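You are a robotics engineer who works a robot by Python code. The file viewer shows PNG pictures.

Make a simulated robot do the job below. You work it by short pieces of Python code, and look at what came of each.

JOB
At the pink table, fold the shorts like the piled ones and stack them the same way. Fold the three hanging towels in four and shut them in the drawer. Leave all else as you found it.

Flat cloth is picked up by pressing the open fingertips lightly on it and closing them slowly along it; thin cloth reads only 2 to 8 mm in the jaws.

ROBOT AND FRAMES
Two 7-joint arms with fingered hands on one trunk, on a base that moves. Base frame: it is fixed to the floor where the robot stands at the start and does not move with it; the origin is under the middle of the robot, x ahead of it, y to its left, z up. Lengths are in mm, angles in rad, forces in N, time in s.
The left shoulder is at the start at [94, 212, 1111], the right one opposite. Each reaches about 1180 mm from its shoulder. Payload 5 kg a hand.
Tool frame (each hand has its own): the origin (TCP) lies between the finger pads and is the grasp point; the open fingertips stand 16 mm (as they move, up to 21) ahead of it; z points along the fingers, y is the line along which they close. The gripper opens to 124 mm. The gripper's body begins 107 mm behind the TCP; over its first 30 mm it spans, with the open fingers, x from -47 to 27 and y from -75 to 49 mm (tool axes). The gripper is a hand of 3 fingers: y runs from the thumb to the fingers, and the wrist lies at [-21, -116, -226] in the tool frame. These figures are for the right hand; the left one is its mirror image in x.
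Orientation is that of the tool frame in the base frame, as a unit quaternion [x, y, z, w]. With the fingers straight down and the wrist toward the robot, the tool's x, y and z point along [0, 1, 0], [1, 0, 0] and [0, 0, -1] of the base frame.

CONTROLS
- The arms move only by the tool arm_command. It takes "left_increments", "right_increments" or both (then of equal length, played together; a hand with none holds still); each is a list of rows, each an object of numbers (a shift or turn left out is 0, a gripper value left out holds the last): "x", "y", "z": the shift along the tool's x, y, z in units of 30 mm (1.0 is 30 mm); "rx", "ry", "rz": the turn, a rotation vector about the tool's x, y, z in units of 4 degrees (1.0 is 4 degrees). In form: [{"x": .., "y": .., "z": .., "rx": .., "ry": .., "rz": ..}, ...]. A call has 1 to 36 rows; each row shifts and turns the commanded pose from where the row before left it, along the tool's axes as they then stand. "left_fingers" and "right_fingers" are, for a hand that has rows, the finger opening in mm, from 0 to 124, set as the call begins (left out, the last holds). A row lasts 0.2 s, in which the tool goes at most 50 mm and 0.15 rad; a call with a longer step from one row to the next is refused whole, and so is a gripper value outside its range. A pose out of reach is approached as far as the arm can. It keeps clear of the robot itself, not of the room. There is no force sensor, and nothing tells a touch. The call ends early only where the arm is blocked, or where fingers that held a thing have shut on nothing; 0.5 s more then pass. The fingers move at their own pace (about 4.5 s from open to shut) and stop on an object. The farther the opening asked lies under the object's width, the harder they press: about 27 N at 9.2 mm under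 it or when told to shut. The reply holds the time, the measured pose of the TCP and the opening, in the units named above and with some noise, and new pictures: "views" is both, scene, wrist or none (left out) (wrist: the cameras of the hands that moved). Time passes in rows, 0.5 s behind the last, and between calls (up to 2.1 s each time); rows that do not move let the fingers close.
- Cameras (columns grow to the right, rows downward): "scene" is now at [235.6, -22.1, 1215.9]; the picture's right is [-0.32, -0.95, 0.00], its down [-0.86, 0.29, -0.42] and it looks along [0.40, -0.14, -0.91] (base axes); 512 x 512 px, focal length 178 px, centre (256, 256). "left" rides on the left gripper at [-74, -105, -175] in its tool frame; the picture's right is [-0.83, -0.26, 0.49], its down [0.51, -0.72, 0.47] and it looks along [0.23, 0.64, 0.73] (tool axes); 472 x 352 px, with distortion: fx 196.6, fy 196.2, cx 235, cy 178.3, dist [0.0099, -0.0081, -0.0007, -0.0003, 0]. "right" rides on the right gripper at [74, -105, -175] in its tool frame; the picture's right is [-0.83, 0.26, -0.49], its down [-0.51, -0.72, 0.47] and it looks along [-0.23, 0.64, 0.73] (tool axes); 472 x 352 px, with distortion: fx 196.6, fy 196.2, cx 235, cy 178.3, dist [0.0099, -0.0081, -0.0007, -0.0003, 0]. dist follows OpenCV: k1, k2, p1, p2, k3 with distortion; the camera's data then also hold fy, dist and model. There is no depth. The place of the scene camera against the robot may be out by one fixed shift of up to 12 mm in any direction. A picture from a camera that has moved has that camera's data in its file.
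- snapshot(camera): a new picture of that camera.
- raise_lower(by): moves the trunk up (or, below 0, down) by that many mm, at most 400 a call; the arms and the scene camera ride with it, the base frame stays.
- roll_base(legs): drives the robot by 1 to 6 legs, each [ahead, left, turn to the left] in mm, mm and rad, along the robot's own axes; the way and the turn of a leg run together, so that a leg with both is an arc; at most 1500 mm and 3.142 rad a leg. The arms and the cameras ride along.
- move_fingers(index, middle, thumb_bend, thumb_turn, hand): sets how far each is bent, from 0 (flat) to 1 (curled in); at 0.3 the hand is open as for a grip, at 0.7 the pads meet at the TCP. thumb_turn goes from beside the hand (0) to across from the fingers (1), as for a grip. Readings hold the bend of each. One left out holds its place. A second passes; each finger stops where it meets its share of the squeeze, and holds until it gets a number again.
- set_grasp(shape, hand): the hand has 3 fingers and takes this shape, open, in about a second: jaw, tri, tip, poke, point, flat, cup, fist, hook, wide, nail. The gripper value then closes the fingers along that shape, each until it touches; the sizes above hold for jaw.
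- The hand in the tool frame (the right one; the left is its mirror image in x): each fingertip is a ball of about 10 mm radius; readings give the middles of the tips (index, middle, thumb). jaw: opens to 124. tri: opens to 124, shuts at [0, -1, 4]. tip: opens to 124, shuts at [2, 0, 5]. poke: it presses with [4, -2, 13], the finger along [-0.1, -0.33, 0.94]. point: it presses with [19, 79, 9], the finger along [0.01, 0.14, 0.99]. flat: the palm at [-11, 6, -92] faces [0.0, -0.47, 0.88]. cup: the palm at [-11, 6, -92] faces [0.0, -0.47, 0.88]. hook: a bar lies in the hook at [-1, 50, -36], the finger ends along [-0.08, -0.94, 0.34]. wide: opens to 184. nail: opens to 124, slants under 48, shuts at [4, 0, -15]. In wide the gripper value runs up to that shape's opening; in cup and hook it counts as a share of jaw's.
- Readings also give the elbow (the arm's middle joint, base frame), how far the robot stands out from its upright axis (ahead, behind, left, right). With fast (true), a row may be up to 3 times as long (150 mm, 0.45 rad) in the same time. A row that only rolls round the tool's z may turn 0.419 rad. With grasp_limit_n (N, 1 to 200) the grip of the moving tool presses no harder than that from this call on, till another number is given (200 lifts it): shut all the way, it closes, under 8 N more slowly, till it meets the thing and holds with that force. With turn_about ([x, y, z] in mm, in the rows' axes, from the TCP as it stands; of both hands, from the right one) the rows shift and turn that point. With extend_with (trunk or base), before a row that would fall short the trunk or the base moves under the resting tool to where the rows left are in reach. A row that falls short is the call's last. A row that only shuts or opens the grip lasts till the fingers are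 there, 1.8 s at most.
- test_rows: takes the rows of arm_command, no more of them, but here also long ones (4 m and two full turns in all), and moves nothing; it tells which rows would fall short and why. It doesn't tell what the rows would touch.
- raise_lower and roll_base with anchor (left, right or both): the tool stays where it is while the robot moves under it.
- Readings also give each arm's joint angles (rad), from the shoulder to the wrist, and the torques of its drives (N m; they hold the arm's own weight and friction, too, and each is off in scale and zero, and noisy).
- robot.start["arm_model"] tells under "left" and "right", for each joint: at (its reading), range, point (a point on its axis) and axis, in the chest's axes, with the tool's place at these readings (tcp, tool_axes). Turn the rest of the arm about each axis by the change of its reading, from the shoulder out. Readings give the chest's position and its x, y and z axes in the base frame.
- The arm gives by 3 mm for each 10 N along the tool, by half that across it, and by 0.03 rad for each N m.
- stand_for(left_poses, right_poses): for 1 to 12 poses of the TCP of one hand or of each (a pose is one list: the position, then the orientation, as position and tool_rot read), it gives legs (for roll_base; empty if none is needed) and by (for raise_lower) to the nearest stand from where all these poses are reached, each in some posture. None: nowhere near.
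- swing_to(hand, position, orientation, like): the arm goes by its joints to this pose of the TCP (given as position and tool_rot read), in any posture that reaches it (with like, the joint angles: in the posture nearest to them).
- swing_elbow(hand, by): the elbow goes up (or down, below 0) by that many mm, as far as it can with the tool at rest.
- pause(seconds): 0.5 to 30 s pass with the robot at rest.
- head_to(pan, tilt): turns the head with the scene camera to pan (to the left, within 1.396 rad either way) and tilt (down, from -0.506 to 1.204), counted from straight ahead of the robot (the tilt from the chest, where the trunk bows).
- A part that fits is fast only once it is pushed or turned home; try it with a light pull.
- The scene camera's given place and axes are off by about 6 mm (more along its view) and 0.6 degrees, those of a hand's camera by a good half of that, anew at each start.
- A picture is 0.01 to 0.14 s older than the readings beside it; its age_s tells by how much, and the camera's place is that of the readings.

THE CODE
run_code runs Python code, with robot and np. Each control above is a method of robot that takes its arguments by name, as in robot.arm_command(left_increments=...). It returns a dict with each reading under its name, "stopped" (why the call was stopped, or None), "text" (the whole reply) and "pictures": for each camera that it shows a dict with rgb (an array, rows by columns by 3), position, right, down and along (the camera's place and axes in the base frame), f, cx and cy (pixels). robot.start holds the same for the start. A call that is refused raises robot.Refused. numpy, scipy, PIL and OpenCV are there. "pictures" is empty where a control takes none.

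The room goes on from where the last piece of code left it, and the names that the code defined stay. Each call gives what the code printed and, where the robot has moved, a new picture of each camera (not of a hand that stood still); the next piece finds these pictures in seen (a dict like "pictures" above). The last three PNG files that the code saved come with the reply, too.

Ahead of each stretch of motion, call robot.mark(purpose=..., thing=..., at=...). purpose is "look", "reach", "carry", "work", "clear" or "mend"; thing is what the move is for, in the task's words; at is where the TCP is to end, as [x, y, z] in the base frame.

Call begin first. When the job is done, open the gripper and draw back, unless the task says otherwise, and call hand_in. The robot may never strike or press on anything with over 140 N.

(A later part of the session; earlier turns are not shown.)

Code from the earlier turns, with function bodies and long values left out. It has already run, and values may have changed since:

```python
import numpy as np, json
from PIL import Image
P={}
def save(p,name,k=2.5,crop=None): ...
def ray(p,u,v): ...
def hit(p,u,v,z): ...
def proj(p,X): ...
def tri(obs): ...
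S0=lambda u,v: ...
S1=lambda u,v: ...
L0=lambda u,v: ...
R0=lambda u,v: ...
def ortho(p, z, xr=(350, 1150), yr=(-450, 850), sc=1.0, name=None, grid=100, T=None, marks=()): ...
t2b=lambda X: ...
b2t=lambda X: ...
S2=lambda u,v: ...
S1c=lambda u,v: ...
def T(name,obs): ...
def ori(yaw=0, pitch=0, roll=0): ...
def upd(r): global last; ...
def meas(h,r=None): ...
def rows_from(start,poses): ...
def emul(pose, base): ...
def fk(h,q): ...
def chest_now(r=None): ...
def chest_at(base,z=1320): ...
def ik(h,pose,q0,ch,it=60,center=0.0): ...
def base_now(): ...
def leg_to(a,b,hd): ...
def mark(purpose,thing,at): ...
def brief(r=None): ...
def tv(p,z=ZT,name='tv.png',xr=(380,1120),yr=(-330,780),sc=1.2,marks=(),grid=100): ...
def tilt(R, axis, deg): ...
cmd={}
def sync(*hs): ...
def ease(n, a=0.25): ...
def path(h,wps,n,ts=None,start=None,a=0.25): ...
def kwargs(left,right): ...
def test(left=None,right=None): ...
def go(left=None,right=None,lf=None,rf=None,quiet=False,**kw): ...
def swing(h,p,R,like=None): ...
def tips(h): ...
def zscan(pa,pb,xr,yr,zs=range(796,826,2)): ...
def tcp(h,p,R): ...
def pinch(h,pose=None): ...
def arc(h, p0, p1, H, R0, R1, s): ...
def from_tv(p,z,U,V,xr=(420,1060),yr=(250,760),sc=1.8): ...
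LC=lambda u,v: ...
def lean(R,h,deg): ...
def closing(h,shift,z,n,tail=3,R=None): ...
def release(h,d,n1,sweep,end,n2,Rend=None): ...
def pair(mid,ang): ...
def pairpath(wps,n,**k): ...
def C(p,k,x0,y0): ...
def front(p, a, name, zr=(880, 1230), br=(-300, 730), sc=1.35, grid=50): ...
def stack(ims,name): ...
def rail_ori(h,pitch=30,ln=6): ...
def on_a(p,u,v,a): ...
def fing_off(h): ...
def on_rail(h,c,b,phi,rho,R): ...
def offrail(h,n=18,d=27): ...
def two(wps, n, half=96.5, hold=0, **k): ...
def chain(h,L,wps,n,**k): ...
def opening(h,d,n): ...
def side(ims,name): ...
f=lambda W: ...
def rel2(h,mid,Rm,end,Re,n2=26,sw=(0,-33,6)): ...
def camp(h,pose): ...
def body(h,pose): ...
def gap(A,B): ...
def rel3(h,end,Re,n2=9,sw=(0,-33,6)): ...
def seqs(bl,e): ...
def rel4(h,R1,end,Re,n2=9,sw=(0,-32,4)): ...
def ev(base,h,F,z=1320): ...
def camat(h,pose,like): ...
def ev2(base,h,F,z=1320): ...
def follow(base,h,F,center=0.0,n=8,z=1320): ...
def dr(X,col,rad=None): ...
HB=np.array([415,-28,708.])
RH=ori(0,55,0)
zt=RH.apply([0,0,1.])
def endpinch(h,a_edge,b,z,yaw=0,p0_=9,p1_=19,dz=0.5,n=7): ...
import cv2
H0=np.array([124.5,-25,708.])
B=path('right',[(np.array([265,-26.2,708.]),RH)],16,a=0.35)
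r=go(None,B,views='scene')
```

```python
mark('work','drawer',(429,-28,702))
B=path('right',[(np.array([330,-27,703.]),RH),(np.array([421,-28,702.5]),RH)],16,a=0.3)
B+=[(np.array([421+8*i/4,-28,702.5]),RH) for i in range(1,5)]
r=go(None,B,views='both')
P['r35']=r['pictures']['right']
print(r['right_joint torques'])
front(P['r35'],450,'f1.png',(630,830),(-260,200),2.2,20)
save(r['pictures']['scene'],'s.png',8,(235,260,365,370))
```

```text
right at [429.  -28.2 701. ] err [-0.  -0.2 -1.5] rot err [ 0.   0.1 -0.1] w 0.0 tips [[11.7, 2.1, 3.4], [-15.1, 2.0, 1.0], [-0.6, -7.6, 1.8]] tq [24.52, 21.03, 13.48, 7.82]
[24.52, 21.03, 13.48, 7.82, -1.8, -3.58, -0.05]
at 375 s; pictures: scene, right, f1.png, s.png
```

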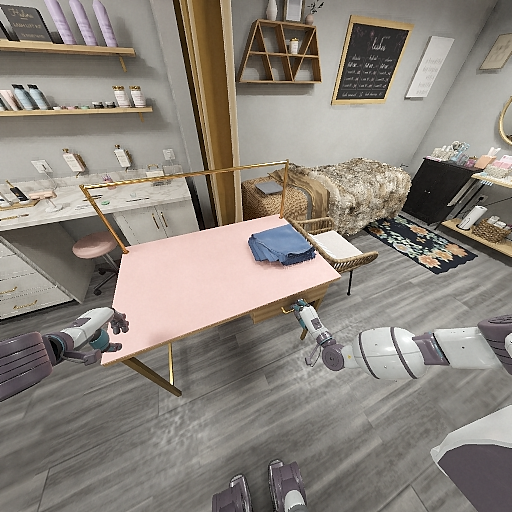

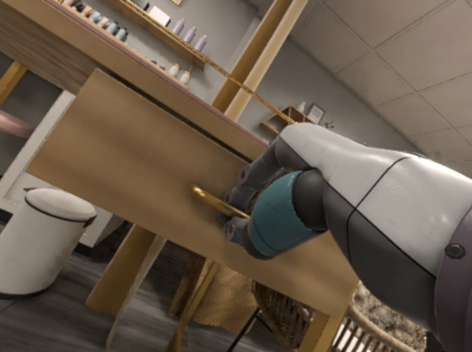

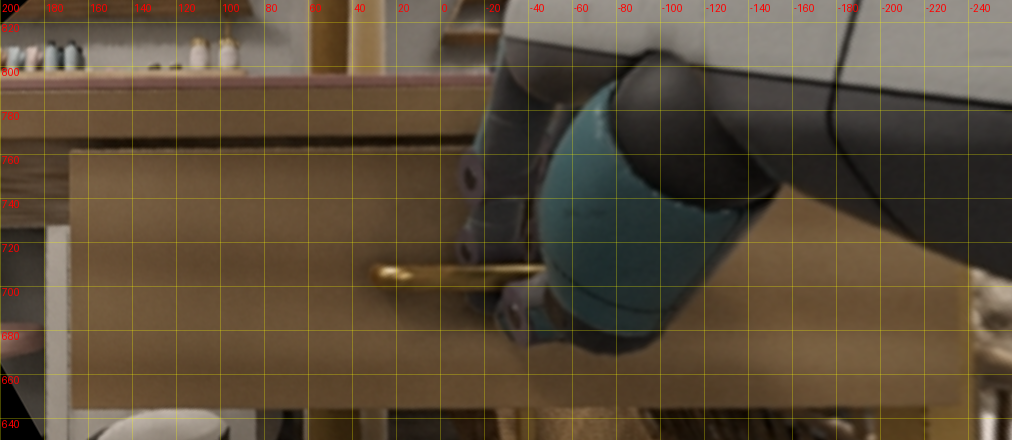

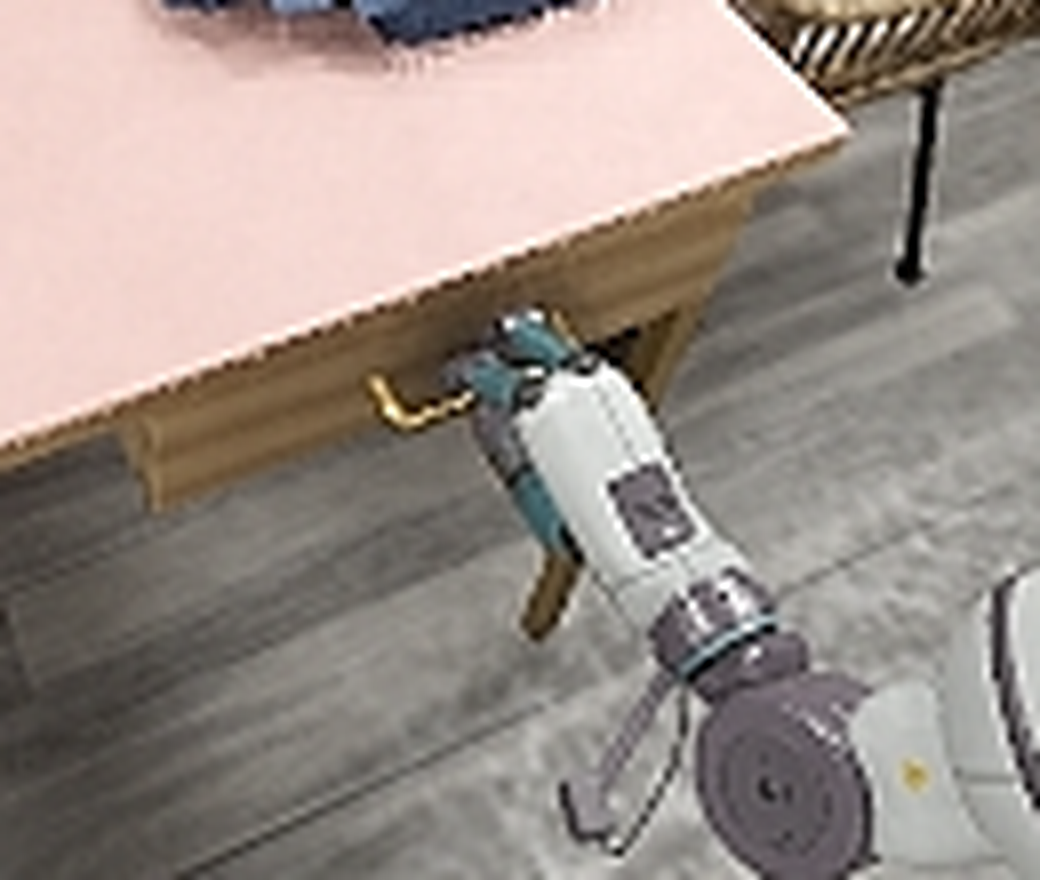

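```python
p0=np.array([429,-28,701.5])
B=[(p0,RH)]*3+[(p0-d*zt,RH) for d in (3,7,12,19,28)]
B+=path('right',[(p0-60*zt,RH),((290,-90,830),ori(0,45))],10,start=B[-1],a=0.2)
if test(None,B):
    mark('clear','drawer',(290,-90,830))
    r=go(None,B,rf=26,views='both')
    P['r36']=r['pictures']['right'];P['s36']=r['pictures']['scene']
    front(P['r36'],450,'f1.png',(630,900),(-260,200),2.2,20)
    save(r['pictures']['scene'],'s.png',6,(220,210,380,350));save(r['pictures']['right'],'r.png',2.5)
```

```text
right_increments 18 max step 23.5 max turn 0.039
every row is in reach
right at [289.3 -89.4 830.2] err [-0.7  0.6  0.2] rot err [ 0.  -0.1 -0.1] w 25.8 tips [[8.8, 21.5, 5.1], [-15.3, 22.9, 4.6], [-0.5, -23.8, 3.1]] tq [8.92, 26.31, 6.81, 6.92]
at 379 s; pictures: scene, right, f1.png, s.png, r.png
```

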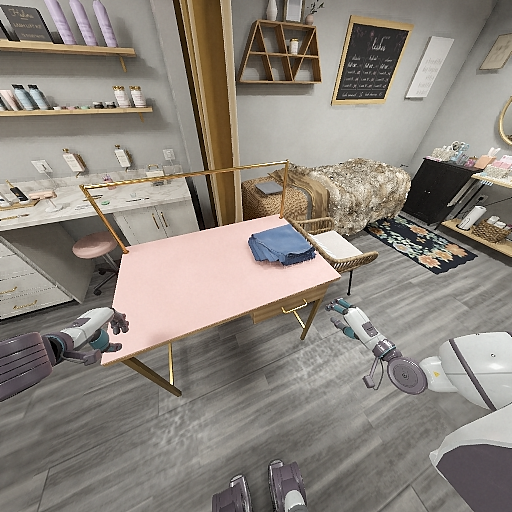

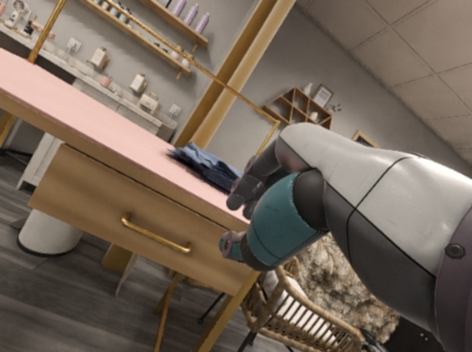

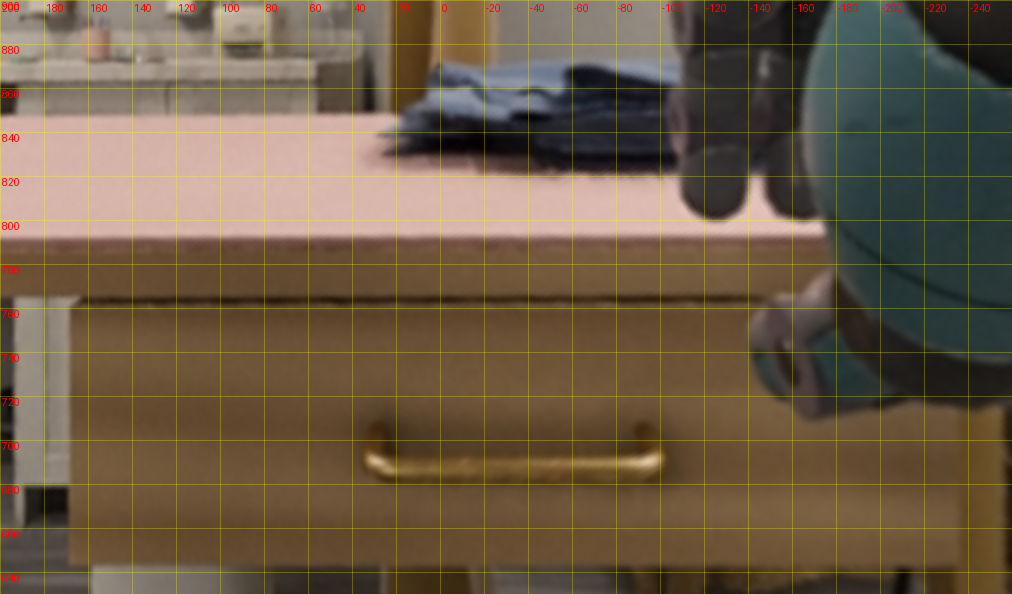

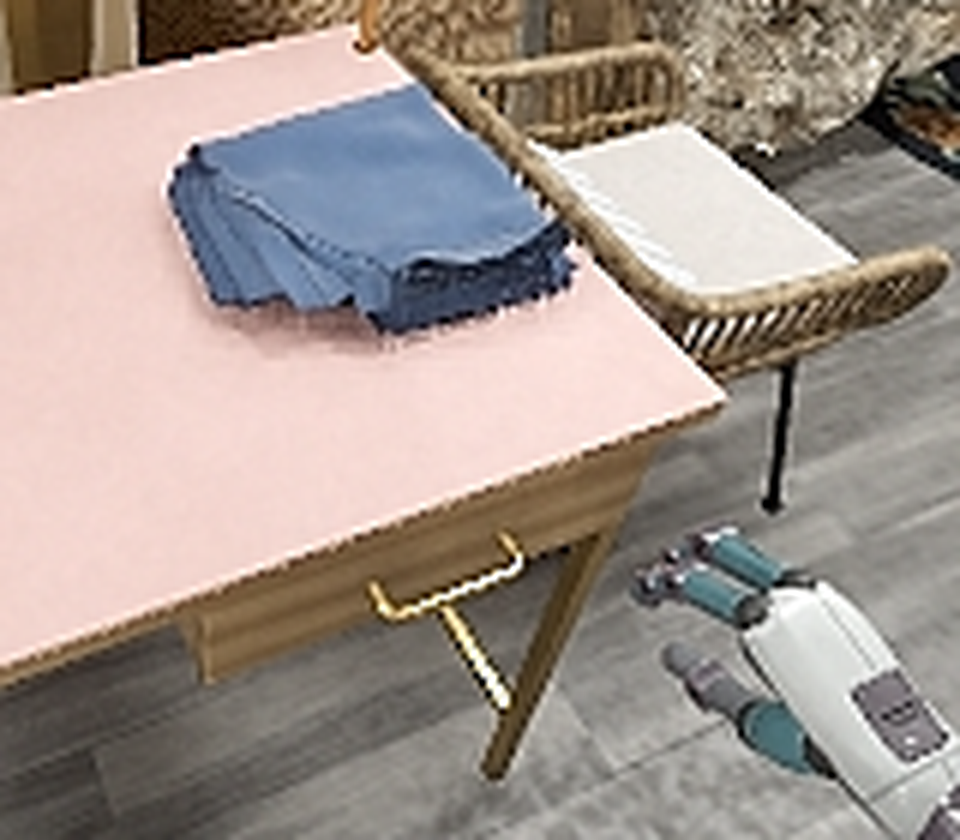

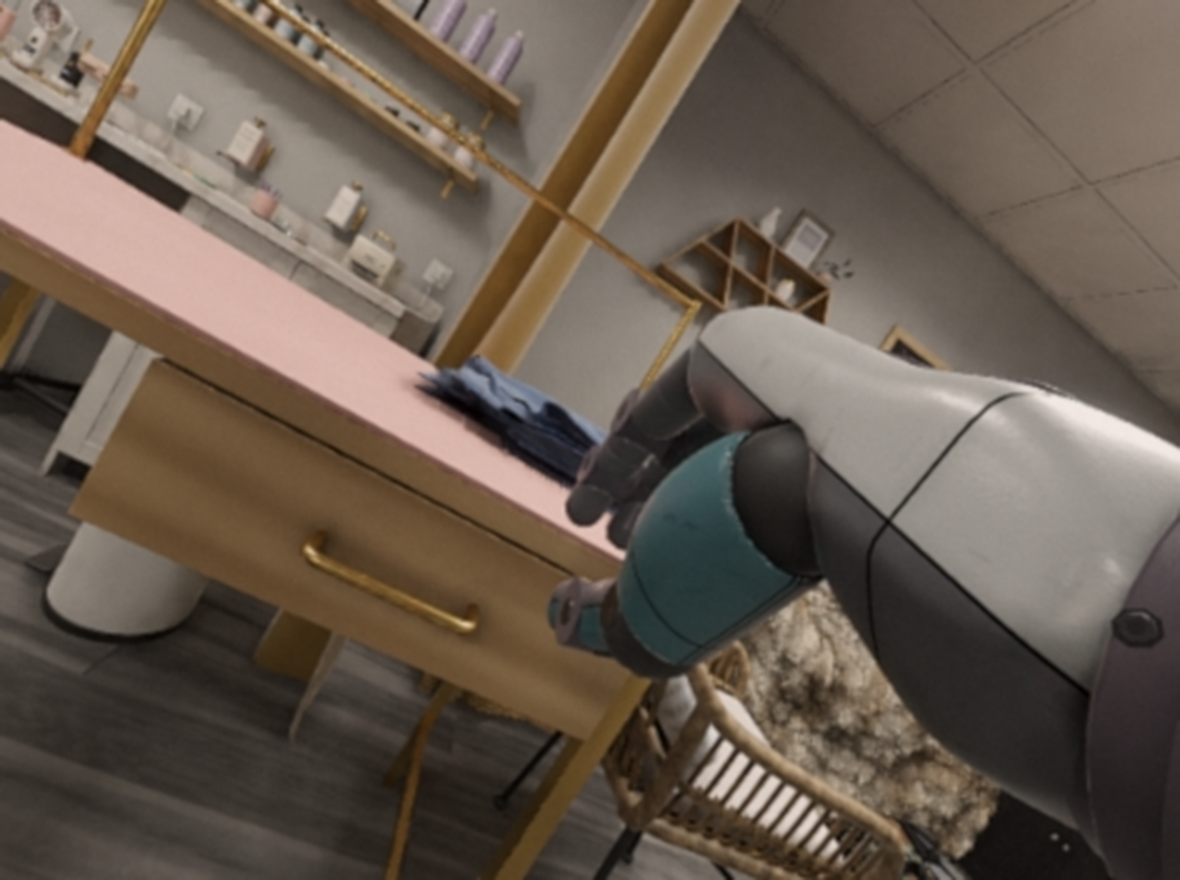

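```python
tv(P['s1'],828,'a.png',(540,930),(-300,120),1.4,grid=50);tv(P['s36'],850,'b.png',(540,930),(-300,120),1.4,grid=50);tv(P['s16'],850,'c.png',(540,930),(-300,120),1.4,grid=50)
ims=[Image.open(n) for n in('a.png','b.png','c.png')]
W=Image.new('RGB',(sum(i.width for i in ims),ims[0].height));x=0
for i in ims: W.paste(i,(x,0));x+=i.width
W.save('cmp.png')
a=P['s20']['rgb'][295:325,270:315].astype(float).mean(2);b=P['s36']['rgb'][295:325,270:315].astype(float).mean(2)
print(cv2.phaseCorrelate(a,b))
```

```text
((0.4497183666288649, 0.0063643021414190315), 0.9849403237170974)
at 379 s; pictures: b.png, c.png, cmp.png
```

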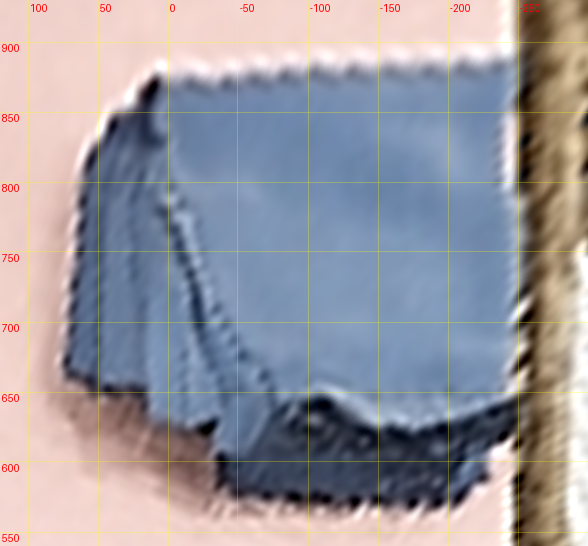

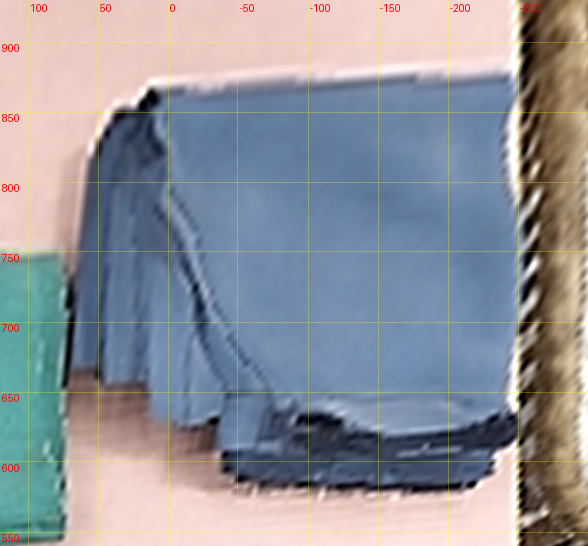

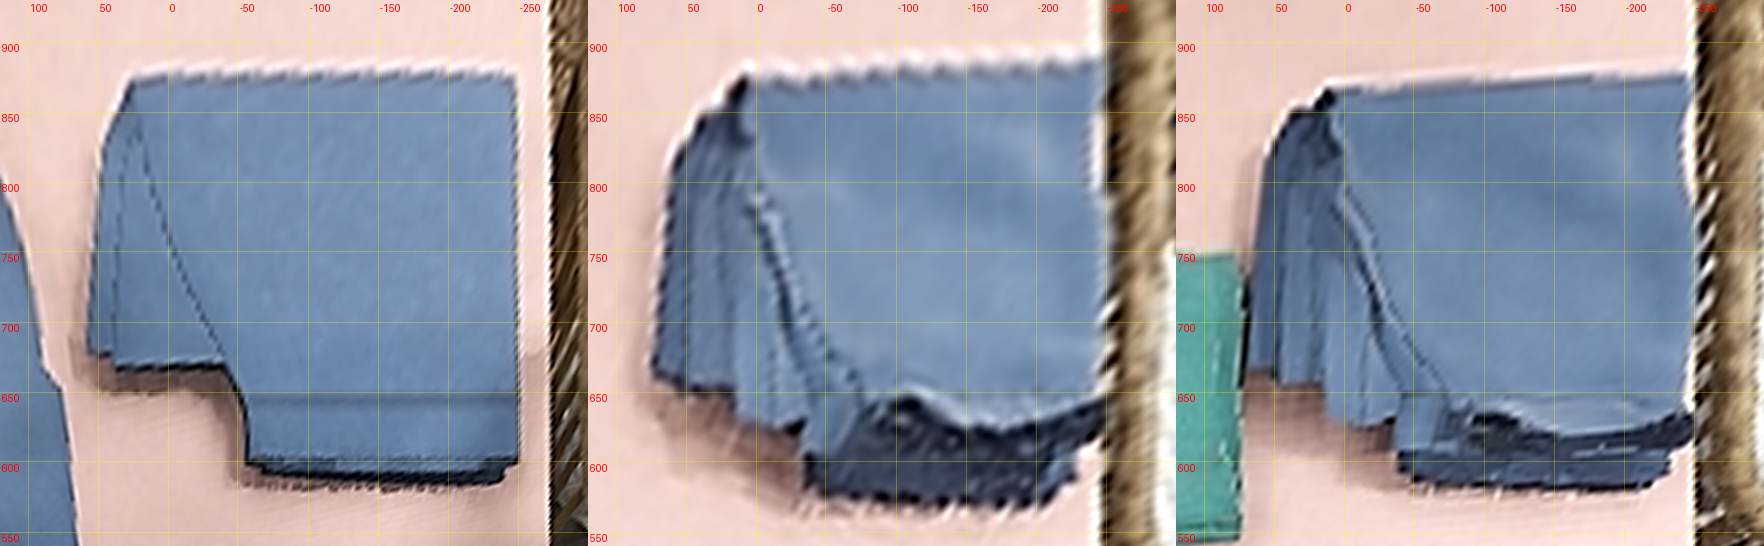

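Request:
hand_in()

```text
Handed in.
```

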